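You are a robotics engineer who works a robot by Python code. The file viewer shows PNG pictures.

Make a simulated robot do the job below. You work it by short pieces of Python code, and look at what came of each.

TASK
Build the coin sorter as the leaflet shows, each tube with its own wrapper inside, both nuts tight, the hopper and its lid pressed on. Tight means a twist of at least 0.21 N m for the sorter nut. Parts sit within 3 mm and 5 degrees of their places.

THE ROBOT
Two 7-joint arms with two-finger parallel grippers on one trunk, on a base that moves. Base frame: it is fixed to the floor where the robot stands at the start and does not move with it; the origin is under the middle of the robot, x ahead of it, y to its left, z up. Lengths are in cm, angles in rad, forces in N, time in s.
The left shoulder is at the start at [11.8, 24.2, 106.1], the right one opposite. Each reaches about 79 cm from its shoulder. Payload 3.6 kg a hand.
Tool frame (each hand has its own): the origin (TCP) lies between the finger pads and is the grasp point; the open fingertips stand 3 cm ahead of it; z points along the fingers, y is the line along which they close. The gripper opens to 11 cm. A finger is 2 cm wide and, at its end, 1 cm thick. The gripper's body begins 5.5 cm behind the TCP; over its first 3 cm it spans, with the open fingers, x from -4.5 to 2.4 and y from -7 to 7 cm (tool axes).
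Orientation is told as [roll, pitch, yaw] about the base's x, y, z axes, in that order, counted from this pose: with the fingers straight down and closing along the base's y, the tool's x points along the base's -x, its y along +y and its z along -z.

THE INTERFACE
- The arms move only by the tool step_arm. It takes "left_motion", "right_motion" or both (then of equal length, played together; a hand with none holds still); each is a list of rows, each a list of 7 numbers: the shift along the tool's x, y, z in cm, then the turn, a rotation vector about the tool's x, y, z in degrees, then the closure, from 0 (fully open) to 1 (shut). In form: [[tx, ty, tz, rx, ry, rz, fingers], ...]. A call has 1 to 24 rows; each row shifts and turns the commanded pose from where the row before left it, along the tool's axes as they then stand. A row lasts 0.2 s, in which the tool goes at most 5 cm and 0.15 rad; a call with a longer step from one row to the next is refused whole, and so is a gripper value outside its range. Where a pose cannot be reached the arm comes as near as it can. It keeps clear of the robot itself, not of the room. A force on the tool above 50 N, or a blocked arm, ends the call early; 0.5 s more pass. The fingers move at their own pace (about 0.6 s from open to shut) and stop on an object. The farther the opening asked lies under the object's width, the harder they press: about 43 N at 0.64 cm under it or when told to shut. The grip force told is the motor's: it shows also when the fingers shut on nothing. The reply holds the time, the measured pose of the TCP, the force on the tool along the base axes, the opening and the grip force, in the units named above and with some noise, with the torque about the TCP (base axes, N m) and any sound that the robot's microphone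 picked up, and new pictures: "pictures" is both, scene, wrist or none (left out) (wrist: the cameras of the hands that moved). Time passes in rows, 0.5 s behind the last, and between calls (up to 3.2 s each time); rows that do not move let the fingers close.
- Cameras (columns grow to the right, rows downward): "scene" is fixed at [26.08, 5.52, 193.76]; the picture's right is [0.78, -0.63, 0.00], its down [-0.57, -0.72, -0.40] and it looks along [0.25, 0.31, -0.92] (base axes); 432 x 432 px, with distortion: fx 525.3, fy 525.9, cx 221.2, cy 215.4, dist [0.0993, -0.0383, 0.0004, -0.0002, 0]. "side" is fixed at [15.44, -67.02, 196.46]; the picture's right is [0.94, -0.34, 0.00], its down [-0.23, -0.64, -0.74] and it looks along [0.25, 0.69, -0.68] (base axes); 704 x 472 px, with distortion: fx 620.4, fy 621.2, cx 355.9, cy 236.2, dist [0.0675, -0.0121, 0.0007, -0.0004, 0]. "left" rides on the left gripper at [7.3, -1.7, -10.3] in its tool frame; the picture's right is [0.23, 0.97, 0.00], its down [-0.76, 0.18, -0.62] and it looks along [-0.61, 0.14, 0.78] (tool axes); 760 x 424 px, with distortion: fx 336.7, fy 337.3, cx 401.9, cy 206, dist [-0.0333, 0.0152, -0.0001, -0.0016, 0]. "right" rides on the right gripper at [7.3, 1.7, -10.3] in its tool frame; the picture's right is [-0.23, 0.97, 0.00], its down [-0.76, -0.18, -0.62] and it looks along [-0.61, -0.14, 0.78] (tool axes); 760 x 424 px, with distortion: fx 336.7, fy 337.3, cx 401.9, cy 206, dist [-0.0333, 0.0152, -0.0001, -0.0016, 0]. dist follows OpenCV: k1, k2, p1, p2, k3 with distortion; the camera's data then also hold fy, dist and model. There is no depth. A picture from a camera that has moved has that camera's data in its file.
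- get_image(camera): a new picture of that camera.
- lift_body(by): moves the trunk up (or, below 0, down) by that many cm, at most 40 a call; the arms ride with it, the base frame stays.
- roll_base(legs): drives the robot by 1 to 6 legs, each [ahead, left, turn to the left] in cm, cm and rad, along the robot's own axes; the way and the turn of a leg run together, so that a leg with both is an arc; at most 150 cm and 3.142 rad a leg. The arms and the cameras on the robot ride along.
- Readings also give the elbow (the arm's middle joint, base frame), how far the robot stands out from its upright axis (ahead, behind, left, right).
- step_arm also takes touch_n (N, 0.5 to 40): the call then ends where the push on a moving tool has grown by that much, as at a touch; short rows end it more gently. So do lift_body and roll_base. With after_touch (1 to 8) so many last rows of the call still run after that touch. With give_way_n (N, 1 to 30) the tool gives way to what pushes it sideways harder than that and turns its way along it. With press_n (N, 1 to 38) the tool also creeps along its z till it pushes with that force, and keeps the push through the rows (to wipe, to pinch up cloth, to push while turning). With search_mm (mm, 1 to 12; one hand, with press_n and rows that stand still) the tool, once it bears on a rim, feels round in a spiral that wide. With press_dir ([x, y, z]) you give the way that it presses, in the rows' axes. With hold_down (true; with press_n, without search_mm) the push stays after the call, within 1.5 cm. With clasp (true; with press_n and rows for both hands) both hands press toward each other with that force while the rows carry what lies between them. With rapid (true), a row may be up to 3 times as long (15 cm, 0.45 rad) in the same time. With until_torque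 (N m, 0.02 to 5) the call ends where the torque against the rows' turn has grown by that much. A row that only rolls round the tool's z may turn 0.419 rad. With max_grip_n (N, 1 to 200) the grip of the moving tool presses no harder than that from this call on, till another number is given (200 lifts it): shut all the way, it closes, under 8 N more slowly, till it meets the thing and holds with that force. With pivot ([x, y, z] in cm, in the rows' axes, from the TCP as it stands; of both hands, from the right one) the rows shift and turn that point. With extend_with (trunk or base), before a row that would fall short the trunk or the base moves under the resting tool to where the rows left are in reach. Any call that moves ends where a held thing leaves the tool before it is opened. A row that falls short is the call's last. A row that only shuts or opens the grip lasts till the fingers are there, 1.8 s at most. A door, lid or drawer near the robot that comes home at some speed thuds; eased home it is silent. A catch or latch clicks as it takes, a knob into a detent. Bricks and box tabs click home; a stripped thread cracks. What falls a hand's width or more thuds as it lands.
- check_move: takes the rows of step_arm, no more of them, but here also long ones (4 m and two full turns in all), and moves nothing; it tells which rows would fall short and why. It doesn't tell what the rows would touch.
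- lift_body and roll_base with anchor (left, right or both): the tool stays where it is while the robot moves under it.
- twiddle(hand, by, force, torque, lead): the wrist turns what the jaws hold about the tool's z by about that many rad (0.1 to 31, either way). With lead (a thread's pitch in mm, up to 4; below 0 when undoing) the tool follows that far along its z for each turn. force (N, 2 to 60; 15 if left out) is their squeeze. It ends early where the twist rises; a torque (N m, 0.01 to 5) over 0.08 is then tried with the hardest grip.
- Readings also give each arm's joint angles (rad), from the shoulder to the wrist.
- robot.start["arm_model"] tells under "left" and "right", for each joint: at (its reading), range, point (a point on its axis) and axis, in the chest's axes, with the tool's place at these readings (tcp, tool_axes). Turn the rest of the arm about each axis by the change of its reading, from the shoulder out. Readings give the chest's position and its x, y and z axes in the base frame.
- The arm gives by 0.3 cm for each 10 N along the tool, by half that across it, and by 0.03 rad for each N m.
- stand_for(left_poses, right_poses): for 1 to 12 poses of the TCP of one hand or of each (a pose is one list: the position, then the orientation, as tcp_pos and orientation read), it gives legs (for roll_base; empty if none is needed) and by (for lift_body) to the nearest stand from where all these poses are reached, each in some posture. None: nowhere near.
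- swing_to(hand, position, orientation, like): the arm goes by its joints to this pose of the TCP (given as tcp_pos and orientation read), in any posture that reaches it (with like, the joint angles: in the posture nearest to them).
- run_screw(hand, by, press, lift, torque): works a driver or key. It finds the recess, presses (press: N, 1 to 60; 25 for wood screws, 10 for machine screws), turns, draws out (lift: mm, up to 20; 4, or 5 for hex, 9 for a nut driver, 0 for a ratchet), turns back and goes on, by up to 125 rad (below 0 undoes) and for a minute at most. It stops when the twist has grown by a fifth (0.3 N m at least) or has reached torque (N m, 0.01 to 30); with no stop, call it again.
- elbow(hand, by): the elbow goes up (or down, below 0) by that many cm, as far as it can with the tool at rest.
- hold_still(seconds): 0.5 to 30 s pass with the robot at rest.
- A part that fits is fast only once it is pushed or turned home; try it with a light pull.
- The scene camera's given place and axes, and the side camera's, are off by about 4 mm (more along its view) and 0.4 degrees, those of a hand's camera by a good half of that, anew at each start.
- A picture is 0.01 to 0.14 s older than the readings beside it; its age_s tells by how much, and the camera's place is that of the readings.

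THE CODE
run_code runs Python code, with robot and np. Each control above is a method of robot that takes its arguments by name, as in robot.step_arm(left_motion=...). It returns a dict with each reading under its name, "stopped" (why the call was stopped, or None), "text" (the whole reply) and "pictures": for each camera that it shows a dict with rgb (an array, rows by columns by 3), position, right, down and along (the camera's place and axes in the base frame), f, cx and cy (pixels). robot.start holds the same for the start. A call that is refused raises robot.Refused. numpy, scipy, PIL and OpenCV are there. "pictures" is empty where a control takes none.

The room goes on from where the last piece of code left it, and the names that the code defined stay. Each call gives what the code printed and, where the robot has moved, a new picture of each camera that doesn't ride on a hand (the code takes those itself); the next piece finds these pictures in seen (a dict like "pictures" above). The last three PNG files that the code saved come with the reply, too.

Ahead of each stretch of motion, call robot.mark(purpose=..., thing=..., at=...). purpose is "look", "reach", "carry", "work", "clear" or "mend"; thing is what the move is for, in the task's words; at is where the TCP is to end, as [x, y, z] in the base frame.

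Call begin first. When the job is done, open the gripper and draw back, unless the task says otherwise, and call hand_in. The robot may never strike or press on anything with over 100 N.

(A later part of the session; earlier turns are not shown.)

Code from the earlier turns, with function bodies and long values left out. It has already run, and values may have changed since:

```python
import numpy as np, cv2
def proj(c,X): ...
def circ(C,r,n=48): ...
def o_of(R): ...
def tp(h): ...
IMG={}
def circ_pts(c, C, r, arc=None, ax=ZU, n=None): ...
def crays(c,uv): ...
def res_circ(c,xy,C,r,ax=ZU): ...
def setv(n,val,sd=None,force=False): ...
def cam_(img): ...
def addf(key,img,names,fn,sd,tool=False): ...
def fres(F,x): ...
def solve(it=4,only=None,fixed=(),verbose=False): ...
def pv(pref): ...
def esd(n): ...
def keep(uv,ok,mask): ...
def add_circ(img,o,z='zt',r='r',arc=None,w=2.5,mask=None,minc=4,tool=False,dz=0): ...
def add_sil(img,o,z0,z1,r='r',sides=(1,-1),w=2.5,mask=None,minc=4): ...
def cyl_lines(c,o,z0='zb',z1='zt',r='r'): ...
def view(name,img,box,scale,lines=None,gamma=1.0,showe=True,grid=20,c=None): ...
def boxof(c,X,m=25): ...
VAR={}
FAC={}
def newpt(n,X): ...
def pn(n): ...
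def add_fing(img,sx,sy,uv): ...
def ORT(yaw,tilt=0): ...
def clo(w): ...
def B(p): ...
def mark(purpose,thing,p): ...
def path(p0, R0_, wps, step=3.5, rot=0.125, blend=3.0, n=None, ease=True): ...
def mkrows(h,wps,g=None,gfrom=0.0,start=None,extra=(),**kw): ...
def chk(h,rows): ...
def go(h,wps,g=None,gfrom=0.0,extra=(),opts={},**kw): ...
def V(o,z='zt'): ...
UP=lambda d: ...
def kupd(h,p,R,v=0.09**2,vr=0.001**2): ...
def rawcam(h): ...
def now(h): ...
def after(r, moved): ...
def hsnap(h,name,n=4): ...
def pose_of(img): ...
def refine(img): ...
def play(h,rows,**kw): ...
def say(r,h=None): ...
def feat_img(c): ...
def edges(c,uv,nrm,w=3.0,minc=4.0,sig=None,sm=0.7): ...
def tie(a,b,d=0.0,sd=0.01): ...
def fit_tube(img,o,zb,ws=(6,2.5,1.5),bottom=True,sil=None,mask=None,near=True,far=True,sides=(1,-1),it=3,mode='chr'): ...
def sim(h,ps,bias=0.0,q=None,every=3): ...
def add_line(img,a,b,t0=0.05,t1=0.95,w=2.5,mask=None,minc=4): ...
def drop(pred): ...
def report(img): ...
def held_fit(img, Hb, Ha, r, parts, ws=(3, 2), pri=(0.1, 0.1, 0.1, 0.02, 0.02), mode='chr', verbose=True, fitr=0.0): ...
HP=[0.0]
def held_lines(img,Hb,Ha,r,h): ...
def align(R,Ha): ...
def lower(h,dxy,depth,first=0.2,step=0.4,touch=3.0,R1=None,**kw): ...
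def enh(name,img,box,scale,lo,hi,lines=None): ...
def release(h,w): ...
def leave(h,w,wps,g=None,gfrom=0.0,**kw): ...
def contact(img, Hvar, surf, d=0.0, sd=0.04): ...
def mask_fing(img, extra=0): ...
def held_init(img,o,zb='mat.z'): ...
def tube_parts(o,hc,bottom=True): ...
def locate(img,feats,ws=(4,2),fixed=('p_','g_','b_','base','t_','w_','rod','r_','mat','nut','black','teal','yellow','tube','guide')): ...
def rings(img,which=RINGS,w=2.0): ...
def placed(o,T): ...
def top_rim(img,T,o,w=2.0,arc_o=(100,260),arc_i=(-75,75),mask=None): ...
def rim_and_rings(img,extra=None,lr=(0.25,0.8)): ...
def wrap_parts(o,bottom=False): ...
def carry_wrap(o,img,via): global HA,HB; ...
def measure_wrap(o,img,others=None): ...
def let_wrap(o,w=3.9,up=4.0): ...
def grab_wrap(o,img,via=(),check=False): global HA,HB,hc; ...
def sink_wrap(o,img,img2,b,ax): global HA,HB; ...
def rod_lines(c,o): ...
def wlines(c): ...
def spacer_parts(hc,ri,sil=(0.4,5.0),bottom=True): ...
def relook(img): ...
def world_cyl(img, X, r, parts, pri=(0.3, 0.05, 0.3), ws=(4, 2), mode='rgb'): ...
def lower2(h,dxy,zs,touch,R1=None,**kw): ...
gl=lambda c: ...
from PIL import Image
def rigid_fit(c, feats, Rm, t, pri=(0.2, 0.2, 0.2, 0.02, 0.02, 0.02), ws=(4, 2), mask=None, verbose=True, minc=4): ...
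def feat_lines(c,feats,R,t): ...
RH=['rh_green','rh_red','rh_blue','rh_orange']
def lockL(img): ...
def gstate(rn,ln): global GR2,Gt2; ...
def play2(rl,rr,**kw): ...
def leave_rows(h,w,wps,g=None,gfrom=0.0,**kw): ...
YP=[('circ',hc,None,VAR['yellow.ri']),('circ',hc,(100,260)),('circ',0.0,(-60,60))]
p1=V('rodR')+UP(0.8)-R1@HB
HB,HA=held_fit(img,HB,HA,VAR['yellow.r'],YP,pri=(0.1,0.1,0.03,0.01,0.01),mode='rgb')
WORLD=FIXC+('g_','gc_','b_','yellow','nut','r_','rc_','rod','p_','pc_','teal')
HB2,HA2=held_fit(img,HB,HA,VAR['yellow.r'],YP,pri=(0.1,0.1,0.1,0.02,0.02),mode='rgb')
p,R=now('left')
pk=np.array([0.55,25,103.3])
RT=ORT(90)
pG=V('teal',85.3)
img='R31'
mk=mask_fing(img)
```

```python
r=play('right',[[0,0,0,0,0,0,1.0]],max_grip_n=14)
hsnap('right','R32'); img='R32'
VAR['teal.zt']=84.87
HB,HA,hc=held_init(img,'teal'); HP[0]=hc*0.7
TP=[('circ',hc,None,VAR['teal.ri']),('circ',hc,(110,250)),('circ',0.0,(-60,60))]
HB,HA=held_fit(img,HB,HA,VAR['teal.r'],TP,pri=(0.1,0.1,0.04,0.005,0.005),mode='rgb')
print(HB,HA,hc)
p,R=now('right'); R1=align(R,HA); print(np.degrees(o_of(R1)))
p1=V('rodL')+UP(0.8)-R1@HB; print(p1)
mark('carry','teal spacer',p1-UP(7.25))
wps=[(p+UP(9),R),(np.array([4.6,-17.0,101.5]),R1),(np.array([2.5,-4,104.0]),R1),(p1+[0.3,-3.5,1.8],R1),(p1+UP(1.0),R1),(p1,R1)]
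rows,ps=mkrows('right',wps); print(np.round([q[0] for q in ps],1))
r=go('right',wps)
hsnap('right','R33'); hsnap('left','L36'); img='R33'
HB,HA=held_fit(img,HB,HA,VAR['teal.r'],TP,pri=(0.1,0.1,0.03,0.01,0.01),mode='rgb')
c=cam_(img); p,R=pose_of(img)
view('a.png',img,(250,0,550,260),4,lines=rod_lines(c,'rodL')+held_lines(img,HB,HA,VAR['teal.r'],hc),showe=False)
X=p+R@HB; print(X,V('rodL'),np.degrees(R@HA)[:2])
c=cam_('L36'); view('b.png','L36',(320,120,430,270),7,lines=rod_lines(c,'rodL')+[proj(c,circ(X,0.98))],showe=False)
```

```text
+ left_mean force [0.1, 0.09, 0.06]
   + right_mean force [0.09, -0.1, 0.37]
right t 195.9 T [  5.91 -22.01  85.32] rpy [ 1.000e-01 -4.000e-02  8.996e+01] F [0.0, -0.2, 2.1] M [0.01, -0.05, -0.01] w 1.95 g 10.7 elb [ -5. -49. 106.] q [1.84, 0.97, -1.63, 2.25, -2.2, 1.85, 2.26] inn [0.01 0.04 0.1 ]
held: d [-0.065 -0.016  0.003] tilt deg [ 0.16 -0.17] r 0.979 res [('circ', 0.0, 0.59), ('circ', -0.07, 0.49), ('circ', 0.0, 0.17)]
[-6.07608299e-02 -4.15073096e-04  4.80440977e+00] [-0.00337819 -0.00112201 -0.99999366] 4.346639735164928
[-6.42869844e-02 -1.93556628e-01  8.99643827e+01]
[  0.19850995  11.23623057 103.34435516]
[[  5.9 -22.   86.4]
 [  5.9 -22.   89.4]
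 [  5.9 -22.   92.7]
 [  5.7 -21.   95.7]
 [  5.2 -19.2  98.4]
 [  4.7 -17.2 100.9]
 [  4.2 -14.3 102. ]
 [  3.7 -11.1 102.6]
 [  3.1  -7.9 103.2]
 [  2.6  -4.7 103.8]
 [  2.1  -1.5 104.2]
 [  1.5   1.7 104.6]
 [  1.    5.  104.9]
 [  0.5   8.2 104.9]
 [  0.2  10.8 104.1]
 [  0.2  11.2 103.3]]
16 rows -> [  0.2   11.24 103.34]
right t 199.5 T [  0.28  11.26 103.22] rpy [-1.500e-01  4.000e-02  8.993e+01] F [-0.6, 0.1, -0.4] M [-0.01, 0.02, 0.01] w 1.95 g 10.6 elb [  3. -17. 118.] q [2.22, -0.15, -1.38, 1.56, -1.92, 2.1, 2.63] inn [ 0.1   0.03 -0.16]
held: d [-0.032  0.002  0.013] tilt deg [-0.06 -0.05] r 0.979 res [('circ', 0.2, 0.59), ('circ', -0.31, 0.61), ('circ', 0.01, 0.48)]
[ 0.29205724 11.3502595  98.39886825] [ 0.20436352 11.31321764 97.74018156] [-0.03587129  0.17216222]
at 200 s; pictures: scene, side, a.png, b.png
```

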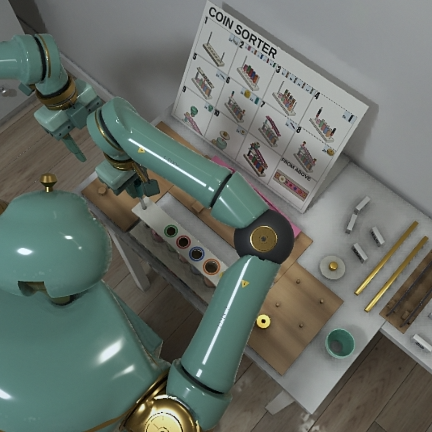

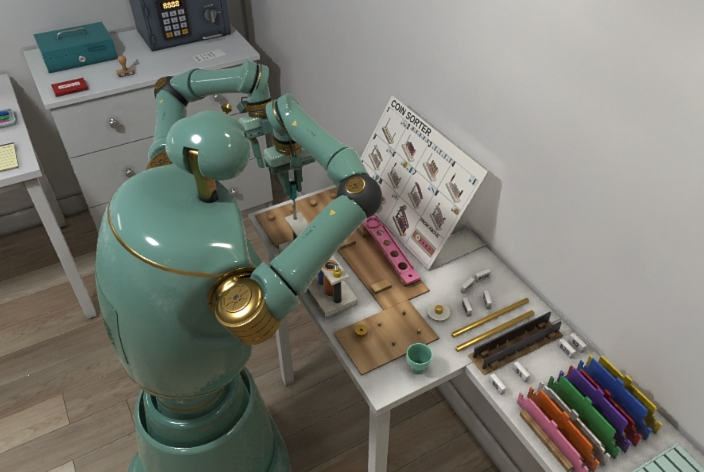

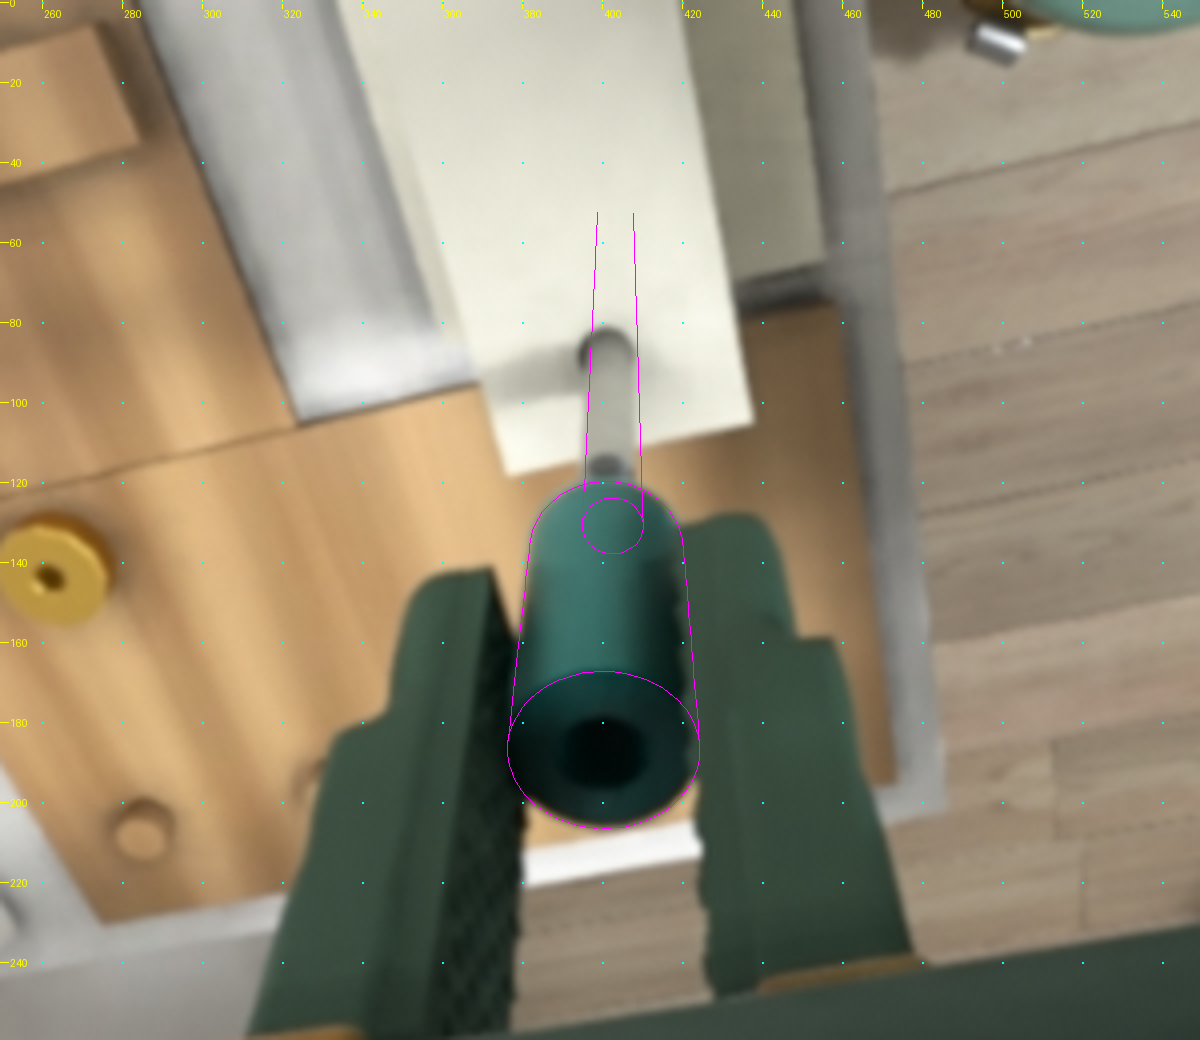

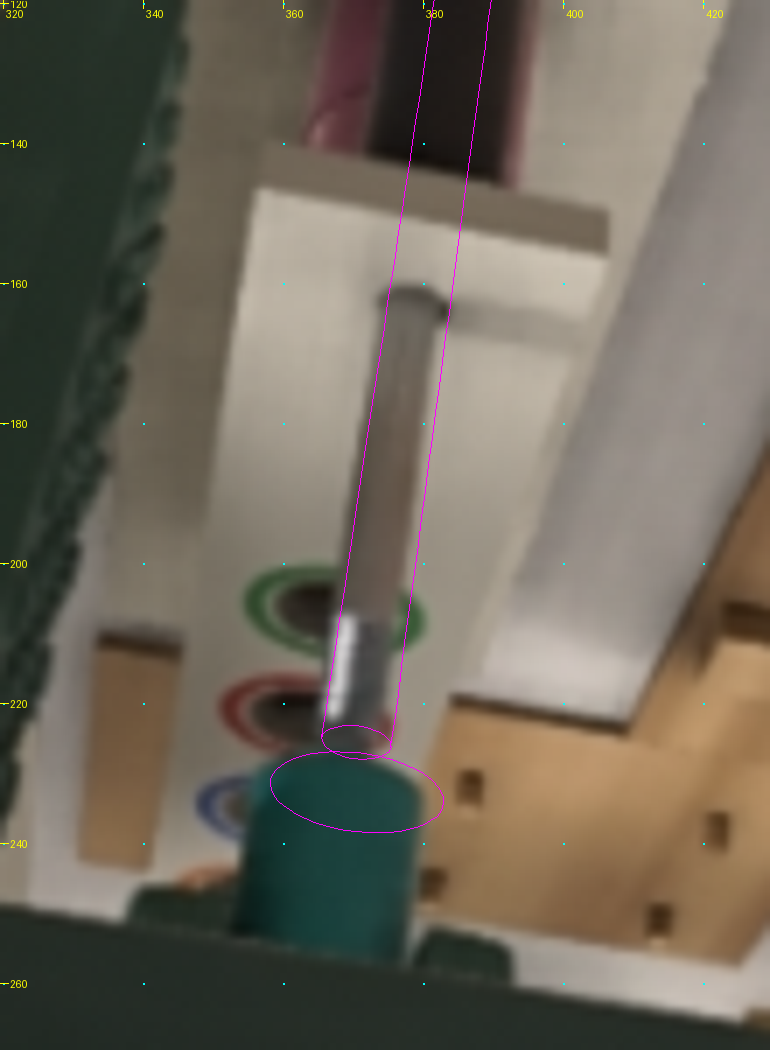

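```python
img='R33'; mk=mask_fing(img)
for w in (4,2):
    add_line(img,'pc_NL','pc_NR',0.01,0.3,w=w,mask=mk); add_line(img,'pc_FL','pc_FR',0.01,0.12,w=w,mask=mk); add_line(img,'pc_NL','pc_FL',0.03,0.35,w=w,mask=mk); add_line(img,'pc_FL','pc_NL',0.03,0.25,w=w,mask=mk)
    add_circ(img,'p_L',w=w,arc=(-90,90)); add_circ(img,'nut1',w=w,arc=(100,260)); add_line(img,'b_NL','b_NR',0.02,0.2,w=w); add_line(img,'b_NL','b_FL',0.02,0.2,w=w); add_circ(img,'r_L',w=w)
    solve(3,only=lambda k:k[0]==img,fixed=WORLD)
report(img); pv(img); p,R=pose_of(img); X=p+R@HB; print('right cam',X,V('rodL'))
view('a.png',img,(100,0,550,260),3,lines=rod_lines(cam_(img),'rodL'))
img='L36'
for w in (3,1.5):
    add_circ(img,'r_L',w=w); add_sil(img,'rodL',92,95,r='rod.r',w=w); add_circ(img,'nut1',r='ri',w=w)
    add_line(img,'b_FL','b_FR',0.05,0.6,w=w); add_line(img,'b_NL','b_FL',0.05,0.95,w=w); add_line(img,'pc_NL','pc_FL',w=w); add_line(img,'pc_NL','pc_NR',0.02,0.3,w=w)
    solve(2,only=lambda k:k[0]==img,fixed=WORLD)
report(img); pv(img)
X2,r2=world_cyl(img,X,0.98,[('sil',0.1,1.3,(1,-1)),('circ',0,(-70,70))],pri=(0.3,0.05,0.05)); print('left cam',X2,r2)
c=cam_('L36'); view('b.png','L36',(330,180,410,270),10,lines=rod_lines(c,'rodL')+[proj(c,circ(X2,r2))],showe=False)
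```

```text
R33 {'l:pc_NL:pc_NR': (32, -0.35, 0.37), 'l:pc_FL:pc_FR': (14, -0.14, 0.26), 'l:pc_NL:pc_FL': (6, 0.1, 0.14), 'l:pc_FL:pc_NL': (4, -0.09, 0.1), 'c:p_L:zt:r': (10, 0.36, 0.44), 'c:nut1:zt:r': (17, -0.12, 0.2), 'l:b_NL:b_NR': (17, 0.45, 0.43), 'l:b_NL:b_FL': (6, -0.89, 0.87), 'c:r_L:zt:r': (14, -0.07, 0.3)}
R33 n0=0.180(0.018) n1=0.042(0.020) n2=-0.044(0.022) n3=0.001(0.001) n4=-0.002(0.001) n5=0.000(0.001)
right cam [ 0.14663347 11.37097366 98.44916413] [ 0.20436352 11.31321764 97.74018156]
L36 {'c:r_L:zt:r': (16, -0.22, 0.27), 's:rodL:rod.r:1': (14, 0.14, 0.18), 's:rodL:rod.r:-1': (14, -0.31, 0.33), 'c:nut1:zt:ri': (16, 0.32, 0.39), 'l:b_FL:b_FR': (28, 0.17, 0.2), 'l:b_NL:b_FL': (27, -0.24, 0.51), 'l:pc_NL:pc_FL': (15, 0.21, 0.23), 'l:pc_NL:pc_NR': (15, -0.71, 0.73)}
L36 n0=0.091(0.024) n1=-0.065(0.026) n2=-0.001(0.028) n3=-0.000(0.001) n4=0.001(0.001) n5=0.001(0.001)
left cam [ 0.19027819 11.39296867 98.36718633] 0.9331253293641824
at 200 s; pictures: a.png, b.png
```

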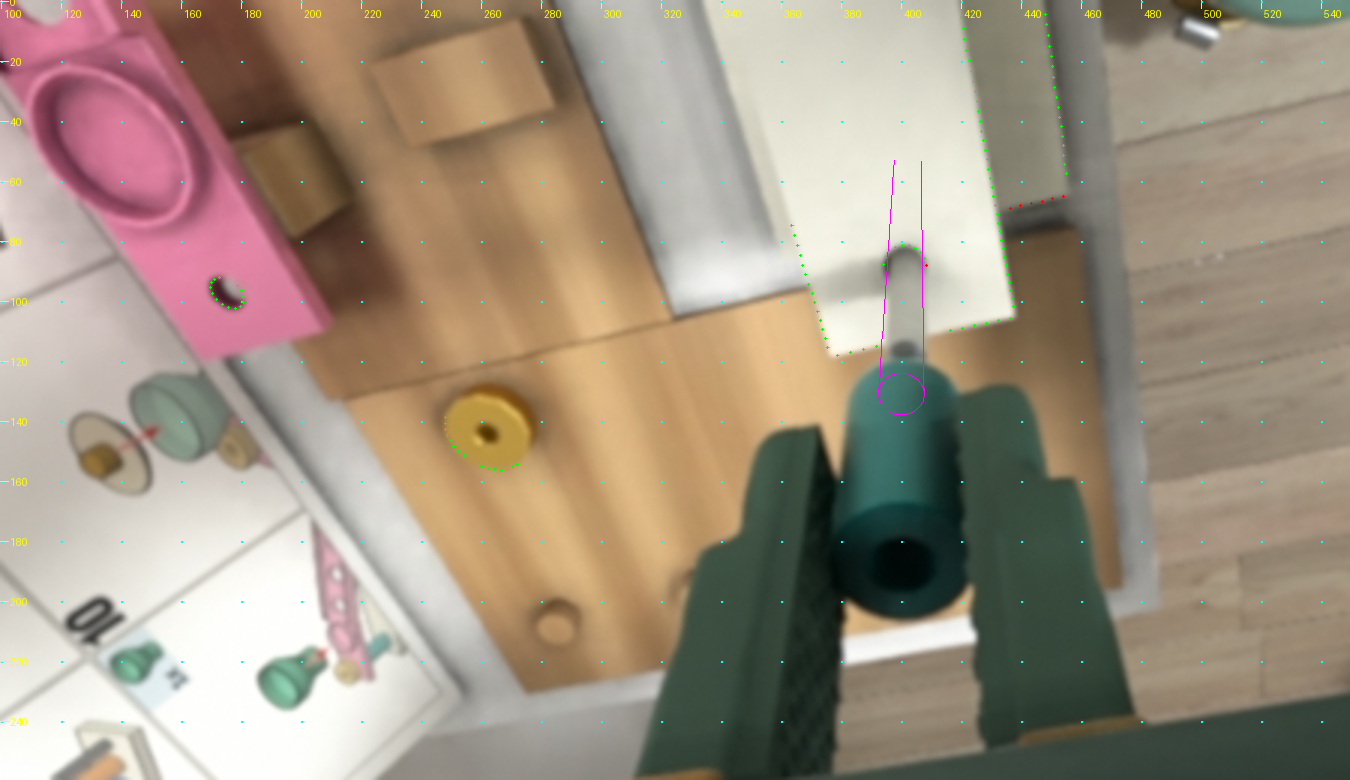

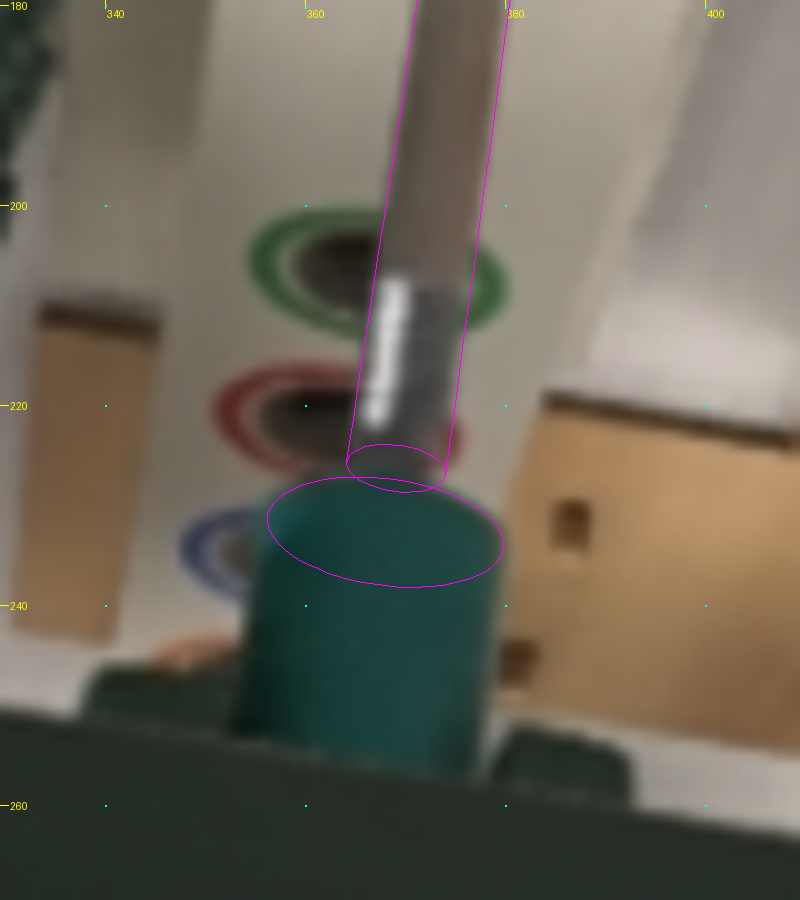

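```python
refine('R33')
mark('carry','teal spacer',p1-UP(7.25))
r=lower2('right',(0.025,-0.04),[0.3,0.55,0.8,1.1,1.5,2.0,2.5,3.0,3.5,4,4.5,5,5.5,6,6.4,6.7,6.95,7.15,7.35,7.55],4.5)
hsnap('right','R34'); hsnap('left','L37'); img='R34'
HB2,HA2=held_fit(img,HB,HA,VAR['teal.r'],TP,pri=(0.1,0.1,0.1,0.02,0.02),mode='rgb')
p,R=pose_of(img); print(p+R@HB2)
c=cam_('L37'); view('b.png','L37',(330,120,420,270),7,lines=[proj(c,circ(V('rodL',91.29),0.98))],showe=False)
```

```text
refine [-0.152  0.028  0.05 ]
   + stopped in row 8 (right hand) the force on the tool changed by as much as was asked; the commanded pose now lies on the row's line, as far along as the tool got
   STOPPED stopped in row 8 (right hand): the force on the tool changed by as much as was asked; the commanded pose now lies on the row's line, as far along as the tool got
right t 201.7 T [  0.3   11.27 101.14] rpy [-2.500e-01  2.000e-02  8.994e+01] F [0.0, 0.3, 0.1] M [-0.03, 0.01, -0.03] w 1.96 g 12.9 elb [  4. -17. 117.] q [2.18, -0.15, -1.4, 1.6, -1.94, 2.06, 2.66] inn [ 0.1   0.03 -0.16]
went [ 0.17 -0.02 -2.13]
held: d [-0.011 -0.015  0.062] tilt deg [ 0.37 -0.09] r 0.979 res [('circ', 0.28, 0.71), ('circ', -0.12, 0.47), ('circ', 0.03, 0.13)]
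[ 0.33019738 11.37025803 96.25674988]
at 202 s; pictures: scene, side, b.png
```

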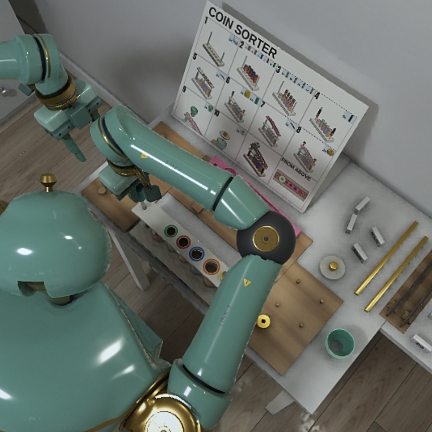

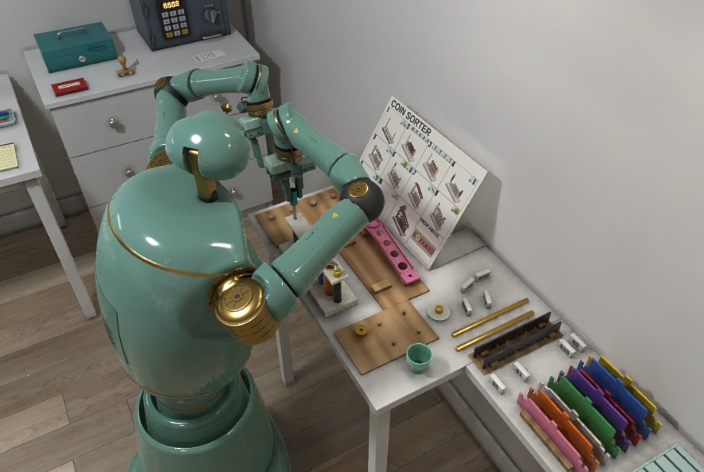

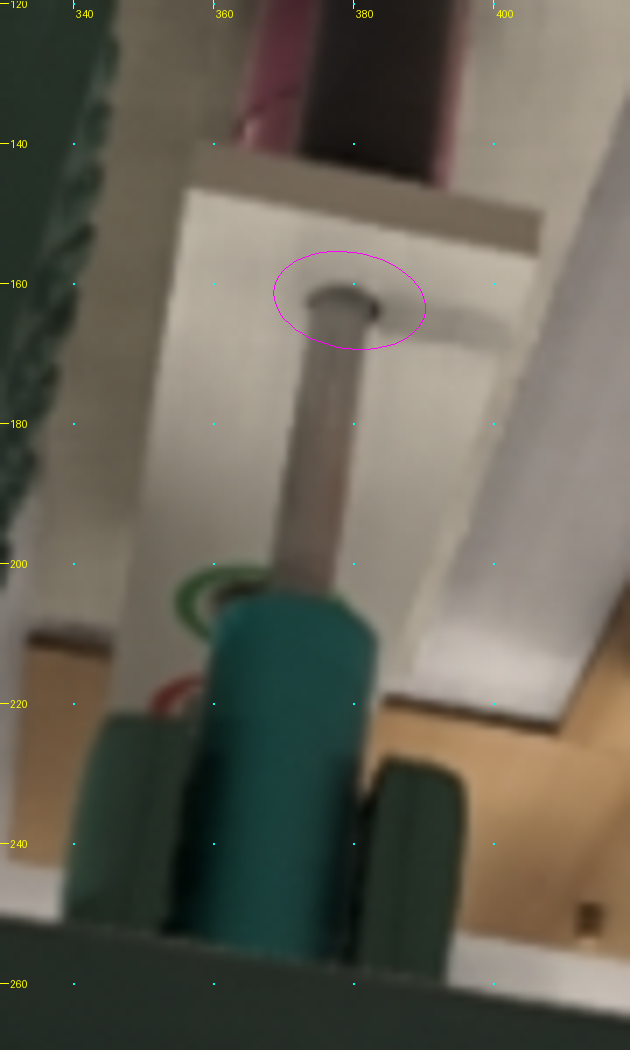

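```python
def lockR(img,ws=(4,2)):
    mk=mask_fing(img)
    for w in ws:
        add_line(img,'pc_NL','pc_NR',0.01,0.3,w=w,mask=mk); add_line(img,'pc_FL','pc_FR',0.01,0.12,w=w,mask=mk); add_line(img,'pc_NL','pc_FL',0.03,0.2,w=w,mask=mk); add_line(img,'pc_FL','pc_NL',0.03,0.2,w=w,mask=mk)
        add_circ(img,'p_L',w=w,arc=(-90,90)); add_circ(img,'nut1',w=w,arc=(100,260)); add_line(img,'b_NL','b_NR',0.02,0.2,w=w); add_circ(img,'r_L',w=w)
        solve(3,only=lambda k:k[0]==img,fixed=WORLD)
    report(img); pv(img)
lockR('R34'); p,R=pose_of('R34'); X=p+R@HB; print('right cam',X,p+R@HB2,V('rodL'),np.degrees(R@HA)[:2])
def lockL2(img,sil=(92,95)):
    for w in (3,1.5):
        add_circ(img,'r_L',w=w); add_circ(img,'nut1',r='ri',w=w)
        if sil: add_sil(img,'rodL',*sil,r='rod.r',w=w)
        add_line(img,'b_FL','b_FR',0.05,0.6,w=w); add_line(img,'b_NL','b_FL',0.05,0.95,w=w); add_line(img,'pc_NL','pc_FL',w=w)
        solve(2,only=lambda k:k[0]==img,fixed=WORLD)
    report(img); pv(img)
lockL2('L37')
X2,r2=world_cyl('L37',X,0.98,[('sil',0.1,1.5,(1,-1)),('circ',0,(-70,70))],pri=(0.3,0.05,0.05)); print('left cam',X2,r2)
view('a.png','R34',(350,60,450,220),7,lines=rod_lines(cam_('R34'),'rodL'),showe=False)
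view('b.png','L34',(380,140,430,220),14,showe=False,gamma=0.5)
```

```text
R34 {'l:pc_NL:pc_NR': (36, -0.41, 0.41), 'l:pc_FL:pc_FR': (14, -0.04, 0.14), 'l:pc_NL:pc_FL': (4, -0.11, 0.11), 'c:p_L:zt:r': (10, 0.2, 0.27), 'c:nut1:zt:r': (19, -0.08, 0.16), 'l:b_NL:b_NR': (20, 0.33, 0.35), 'c:r_L:zt:r': (13, 0.06, 0.4)}
R34 n0=0.147(0.016) n1=-0.012(0.020) n2=-0.027(0.020) n3=0.000(0.001) n4=-0.002(0.001) n5=0.002(0.001)
right cam [ 0.19263417 11.35818574 96.33029409] [ 0.20771479 11.36903787 96.26846362] [ 0.20436352 11.31321764 97.74018156] [-0.15500323  0.16745552]
L37 {'c:r_L:zt:r': (16, -0.2, 0.25), 'c:nut1:zt:ri': (16, 0.29, 0.37), 's:rodL:rod.r:1': (14, -0.04, 0.12), 's:rodL:rod.r:-1': (14, -0.07, 0.14), 'l:b_FL:b_FR': (28, 0.05, 0.14), 'l:b_NL:b_FL': (27, -0.28, 0.52), 'l:pc_NL:pc_FL': (15, 0.2, 0.21)}
L37 n0=0.080(0.024) n1=-0.071(0.026) n2=0.023(0.029) n3=-0.000(0.001) n4=0.001(0.001) n5=0.001(0.001)
left cam [ 0.24311    11.38331872 96.26415276] 0.9452802769389402
at 202 s; pictures: a.png, b.png
```

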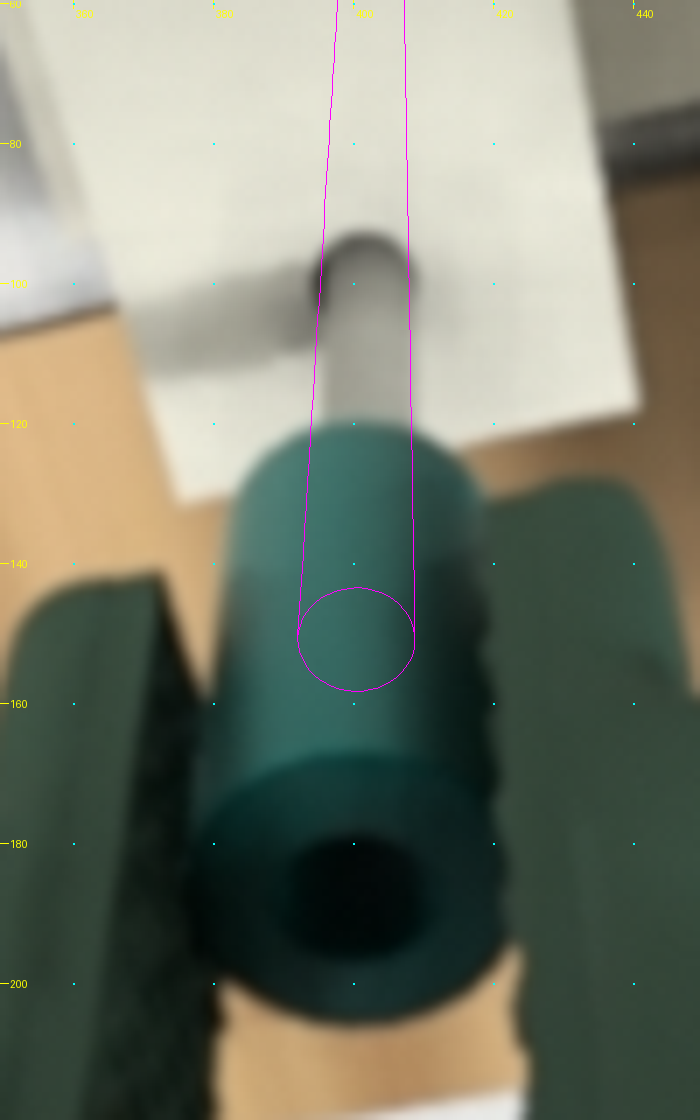

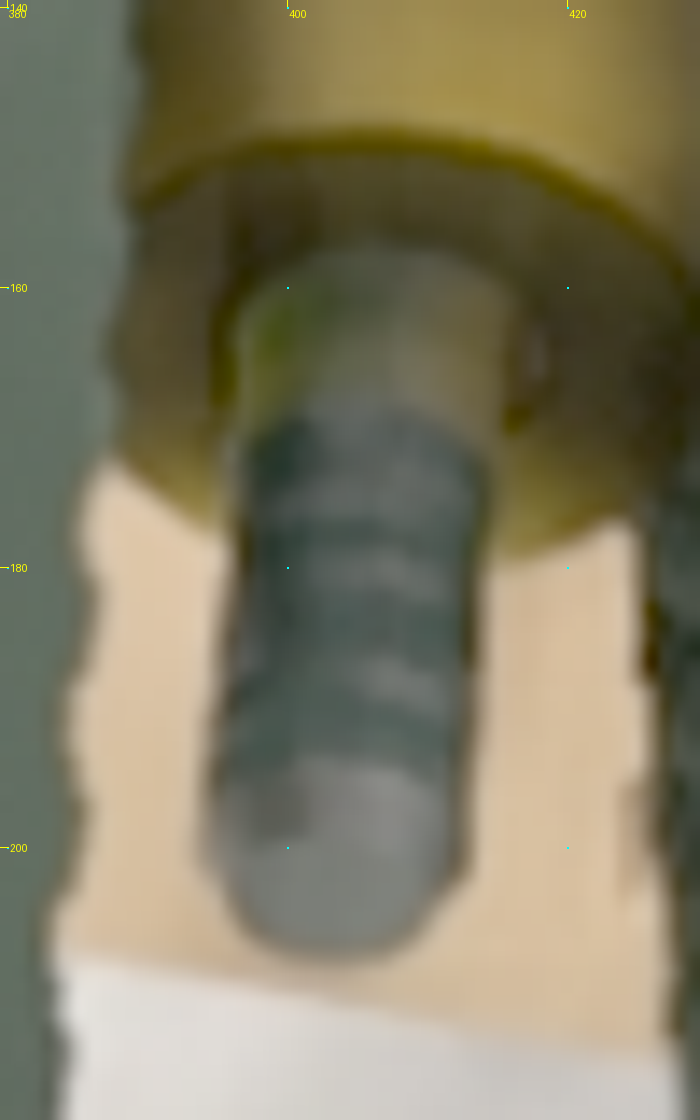

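```python
refine('R34')
r=lower2('right',(-0.035,-0.07),[0.0,0.15,0.35,0.7,1.2,1.7,2.2,2.7,3.2,3.7,4.2,4.55,4.8,5.0,5.2,5.4],5.0)
hsnap('right','R35'); hsnap('left','L38'); img='R35'
HB2,HA2=held_fit(img,HB,HA,VAR['teal.r'],TP,pri=(0.1,0.1,0.1,0.02,0.02),mode='rgb')
p,R=pose_of(img); print(p+R@HB2)
lockL2('L38',None)
c=cam_('L38'); view('b.png','L38',(330,120,420,270),7,lines=[proj(c,circ(V('rodL',91.29),0.98))],showe=False)
```

```text
refine [-0.125  0.     0.012]
   + stopped in row 16 (right hand) the force on the tool changed by as much as was asked; the commanded pose now lies on the row's line, as far along as the tool got
   STOPPED stopped in row 16 (right hand): the force on the tool changed by as much as was asked; the commanded pose now lies on the row's line, as far along as the tool got
right t 205.3 T [ 0.2  11.28 96.16] rpy [-0.11  0.   89.89] F [-1.3, 0.1, 1.5] M [0.01, 0.07, 0.01] w 1.96 g 12.7 elb [  5. -18. 113.] q [2.07, -0.14, -1.47, 1.66, -2.0, 1.98, 2.74] inn [ 0.1   0.03 -0.16]
went [ 0.03  0.01 -4.99]
held: d [ 0.037 -0.006 -0.032] tilt deg [-0.29  0.22] r 0.979 res [('circ', 0.09, 1.07), ('circ', 0.05, 0.4), ('circ', -0.01, 0.06)]
[ 0.21787361 11.33826066 91.3749695 ]
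L38 {'c:r_L:zt:r': (16, -0.26, 0.27), 'c:nut1:zt:ri': (16, 0.27, 0.4), 'l:b_FL:b_FR': (28, 0.09, 0.19), 'l:b_NL:b_FL': (27, -0.23, 0.57), 'l:pc_NL:pc_FL': (15, 0.22, 0.22)}
L38 n0=0.069(0.032) n1=-0.068(0.026) n2=0.023(0.033) n3=-0.000(0.001) n4=0.001(0.001) n5=0.001(0.001)
at 205 s; pictures: scene, side, b.png
```

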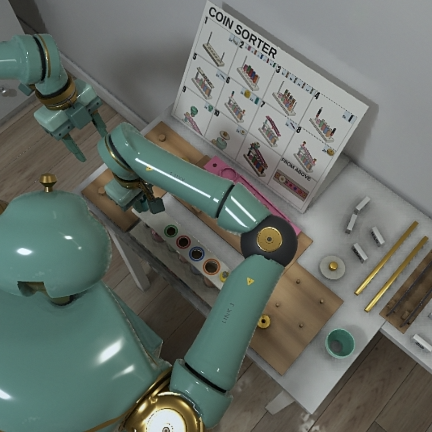

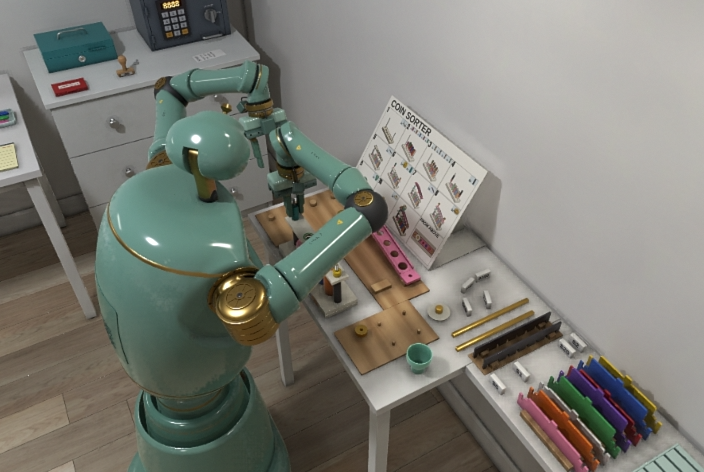

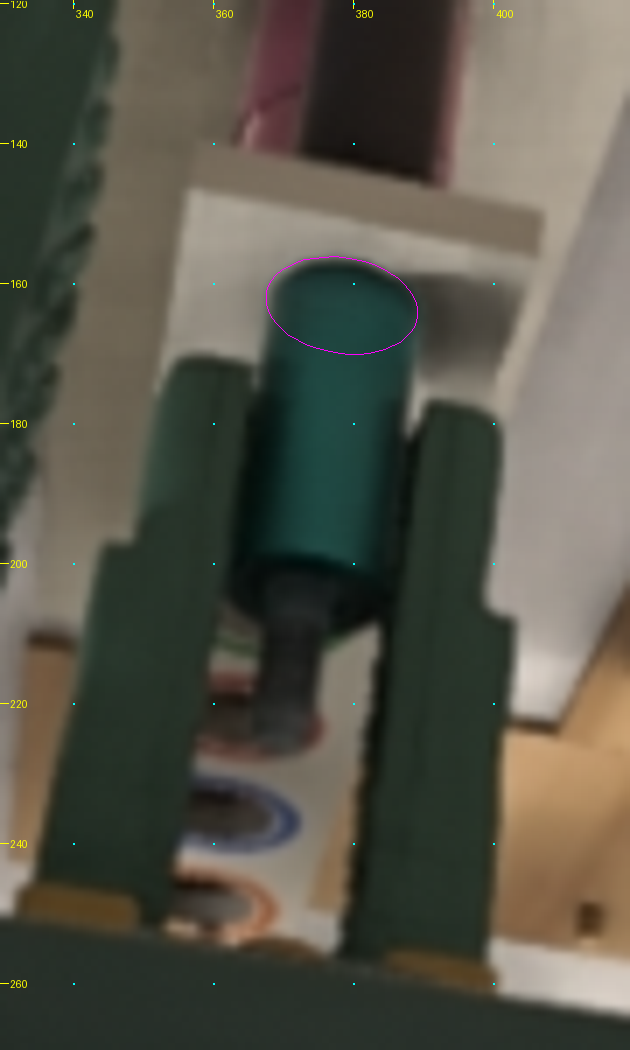

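```python
p,R=now('right')
RC=(V('r_L')+V('r_R'))/2; print(RC,V('r_L'),V('r_R'))
pRp=np.array([RC[0],-1.9,86.3])
mark('clear','teal spacer',[0.3,10,100.5])
wps=[(p+[0,-0.8,4.0],R),(np.array([3.0,5.5,102.0]),ORT(90)),(np.array([17.5,-1.2,98]),ORT(90)),(pRp+UP(7),ORT(90)),(pRp+UP(3.2),ORT(90))]
rows,ps=leave_rows('right',4.0,wps,g=clo(6.0),gfrom=0.3); print(np.round([q[0] for q in ps],1)); assert chk('right',rows)
mark('reach','pink ramp',pRp)
r=play('right',rows)
hsnap('right','R36'); hsnap('left','L39')
Image.fromarray(np.uint8(np.clip(IMG['R36']['rgb'],0,255))).resize((1520,848),Image.LANCZOS).save('a.png')
```

```text
[20.08868085 -2.02595669 83.95529812] [20.10035125  9.46084257 85.44230011] [ 20.07701044 -13.51275594  82.46829613]
[[  0.2  11.1  97.3]
 [  0.5  10.1  99.9]
 [  1.9   7.5 101.3]
 [  3.9   5.2 101.7]
 [  6.9   3.7 100.9]
 [  9.9   2.3 100.1]
 [ 12.9   0.9  99.3]
 [ 15.9  -0.4  98.4]
 [ 18.2  -1.4  96.6]
 [ 19.7  -1.8  93.7]
 [ 20.1  -1.9  90.6]
 [ 20.1  -1.9  89.5]]
right t 208.5 T [20.06 -1.91 89.42] rpy [ 3.000e-02 -2.000e-02  8.986e+01] F [-0.8, -0.2, 0.3] M [0.0, 0.02, 0.01] w 5.92 g 0.1 elb [  6. -27. 110.] q [1.97, 0.17, -1.67, 1.35, -2.02, 1.84, 2.15] inn [-0.04 -0.01 -0.1 ]
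at 208 s; pictures: scene, side, a.png
```

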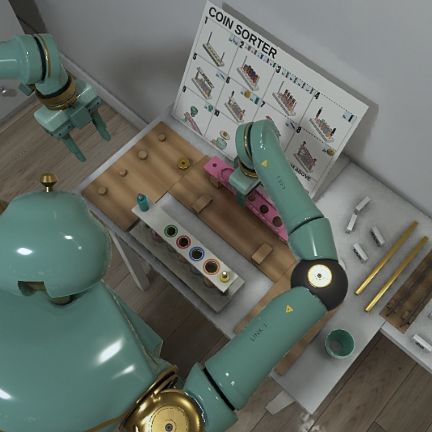

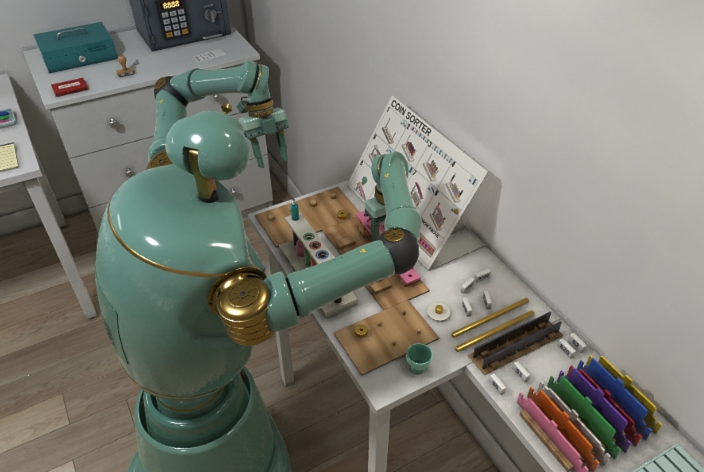

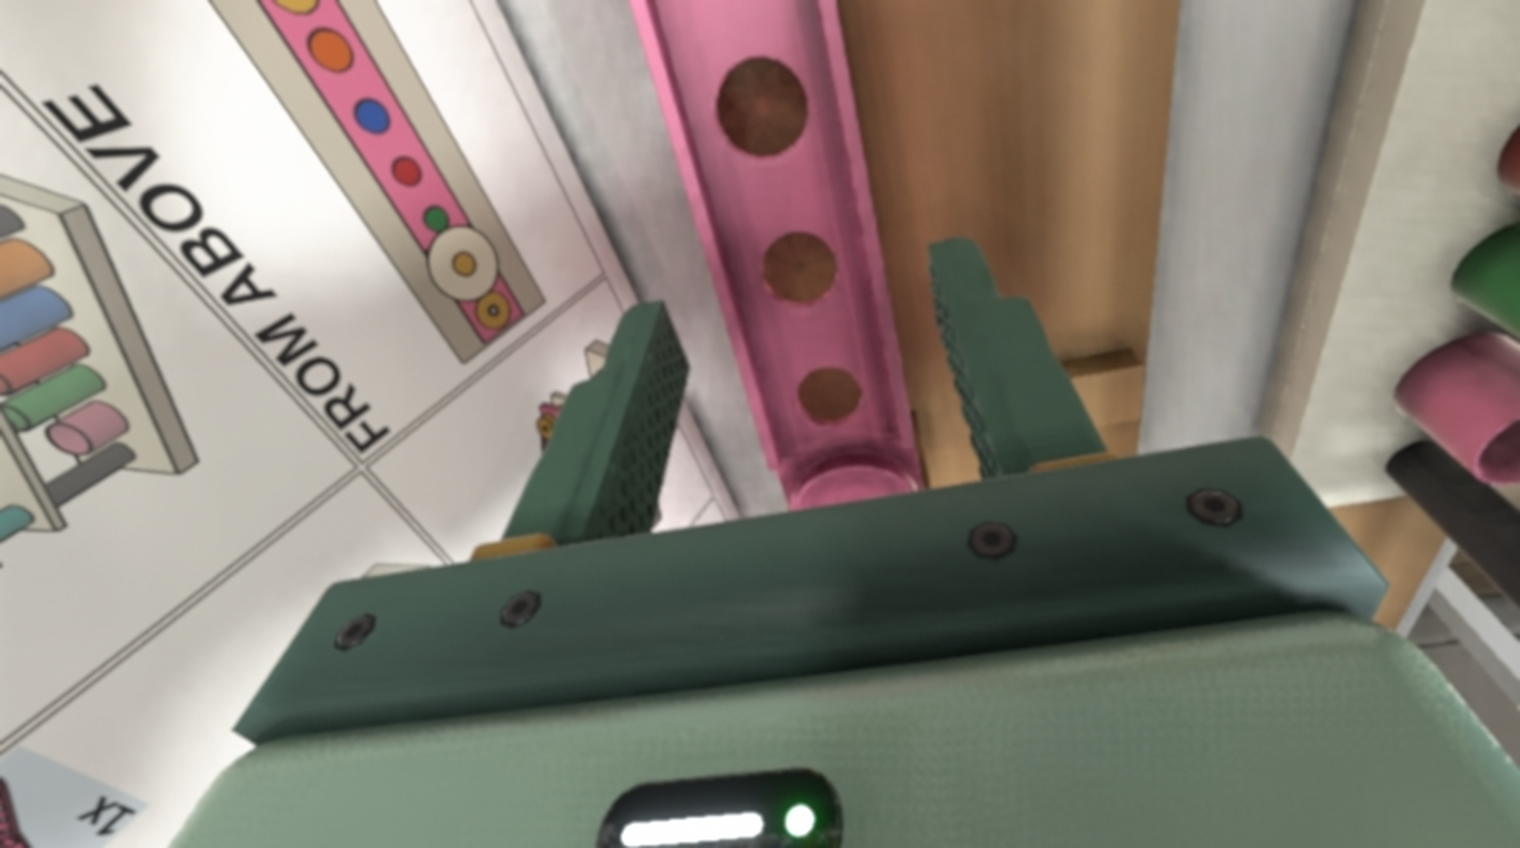

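```python
src='''
def add_circ2(img,o,ax,r='r',arc=None,w=2.5,mask=None,minc=4):
    names=pn(o)+[o+'.'+r]; x=[VAR[n] for n in names]; c=cam_(img); key=f'c2:{o}:{r}'; FAC.pop((img,key),None)
    if (np.array(x[:3])-c['position'])@c['along']<3: return
    uv,nr=circ_pts(c,np.array(x[:3]),x[3],arc,ax); e=keep(*edges(c,uv,nr,w,minc),mask)
    if len(e)<4: return
    xy=crays(c,e); addf(key,img,names,lambda c,u,v,z,r:res_circ(c,xy,np.array([u,v,z]),r,ax),esd(len(e))); FAC[(img,key)]['e']=e
'''
open('lib12.py','w').write(src); exec(src)
RAX=np.array([0,-0.2,1.0]); RAX/=np.linalg.norm(RAX)
for n,r_ in zip(RH,(0.93,0.99,1.1,1.25)): setv(n+'.r',r_)
newpt('rr_NL',V('rr_FL')+[-4.0,0,0]); newpt('rr_NR',V('rr_FR')+[-4.0,0,0])
setv('ring.u',20.1); setv('ring.v',5.35); setv('ring.zt',86.0); setv('ring.r',2.1); setv('ring.ri',1.8)
def ramp_lines(c):
    L=[proj(c,np.linspace(V(a),V(b),30)) for a,b in [('rr_FL','rr_FR'),('rr_NL','rr_NR'),('rc_NL','rc_FL'),('rc_NR','rc_FR')]]
    L+=[circ_pts(c,V(n),VAR[n+'.r'],None,RAX,60)[0] for n in RH]+[proj(c,circ(V('ring'),VAR['ring.'+k])) for k in('r','ri')]+[proj(c,circ(V(n),0.45)) for n in('r_L','r_R')]
    return L
view('a.png','R36',(290,0,490,270),4,lines=ramp_lines(cam_('R36')),showe=False)
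view('b.png','R25',(0,0,260,290),4,lines=ramp_lines(cam_('R25')),showe=False)
view('c.png','R33',(80,0,230,130),8,lines=ramp_lines(cam_('R33')),showe=False)
```

```text
at 208 s; pictures: a.png, b.png, c.png
```

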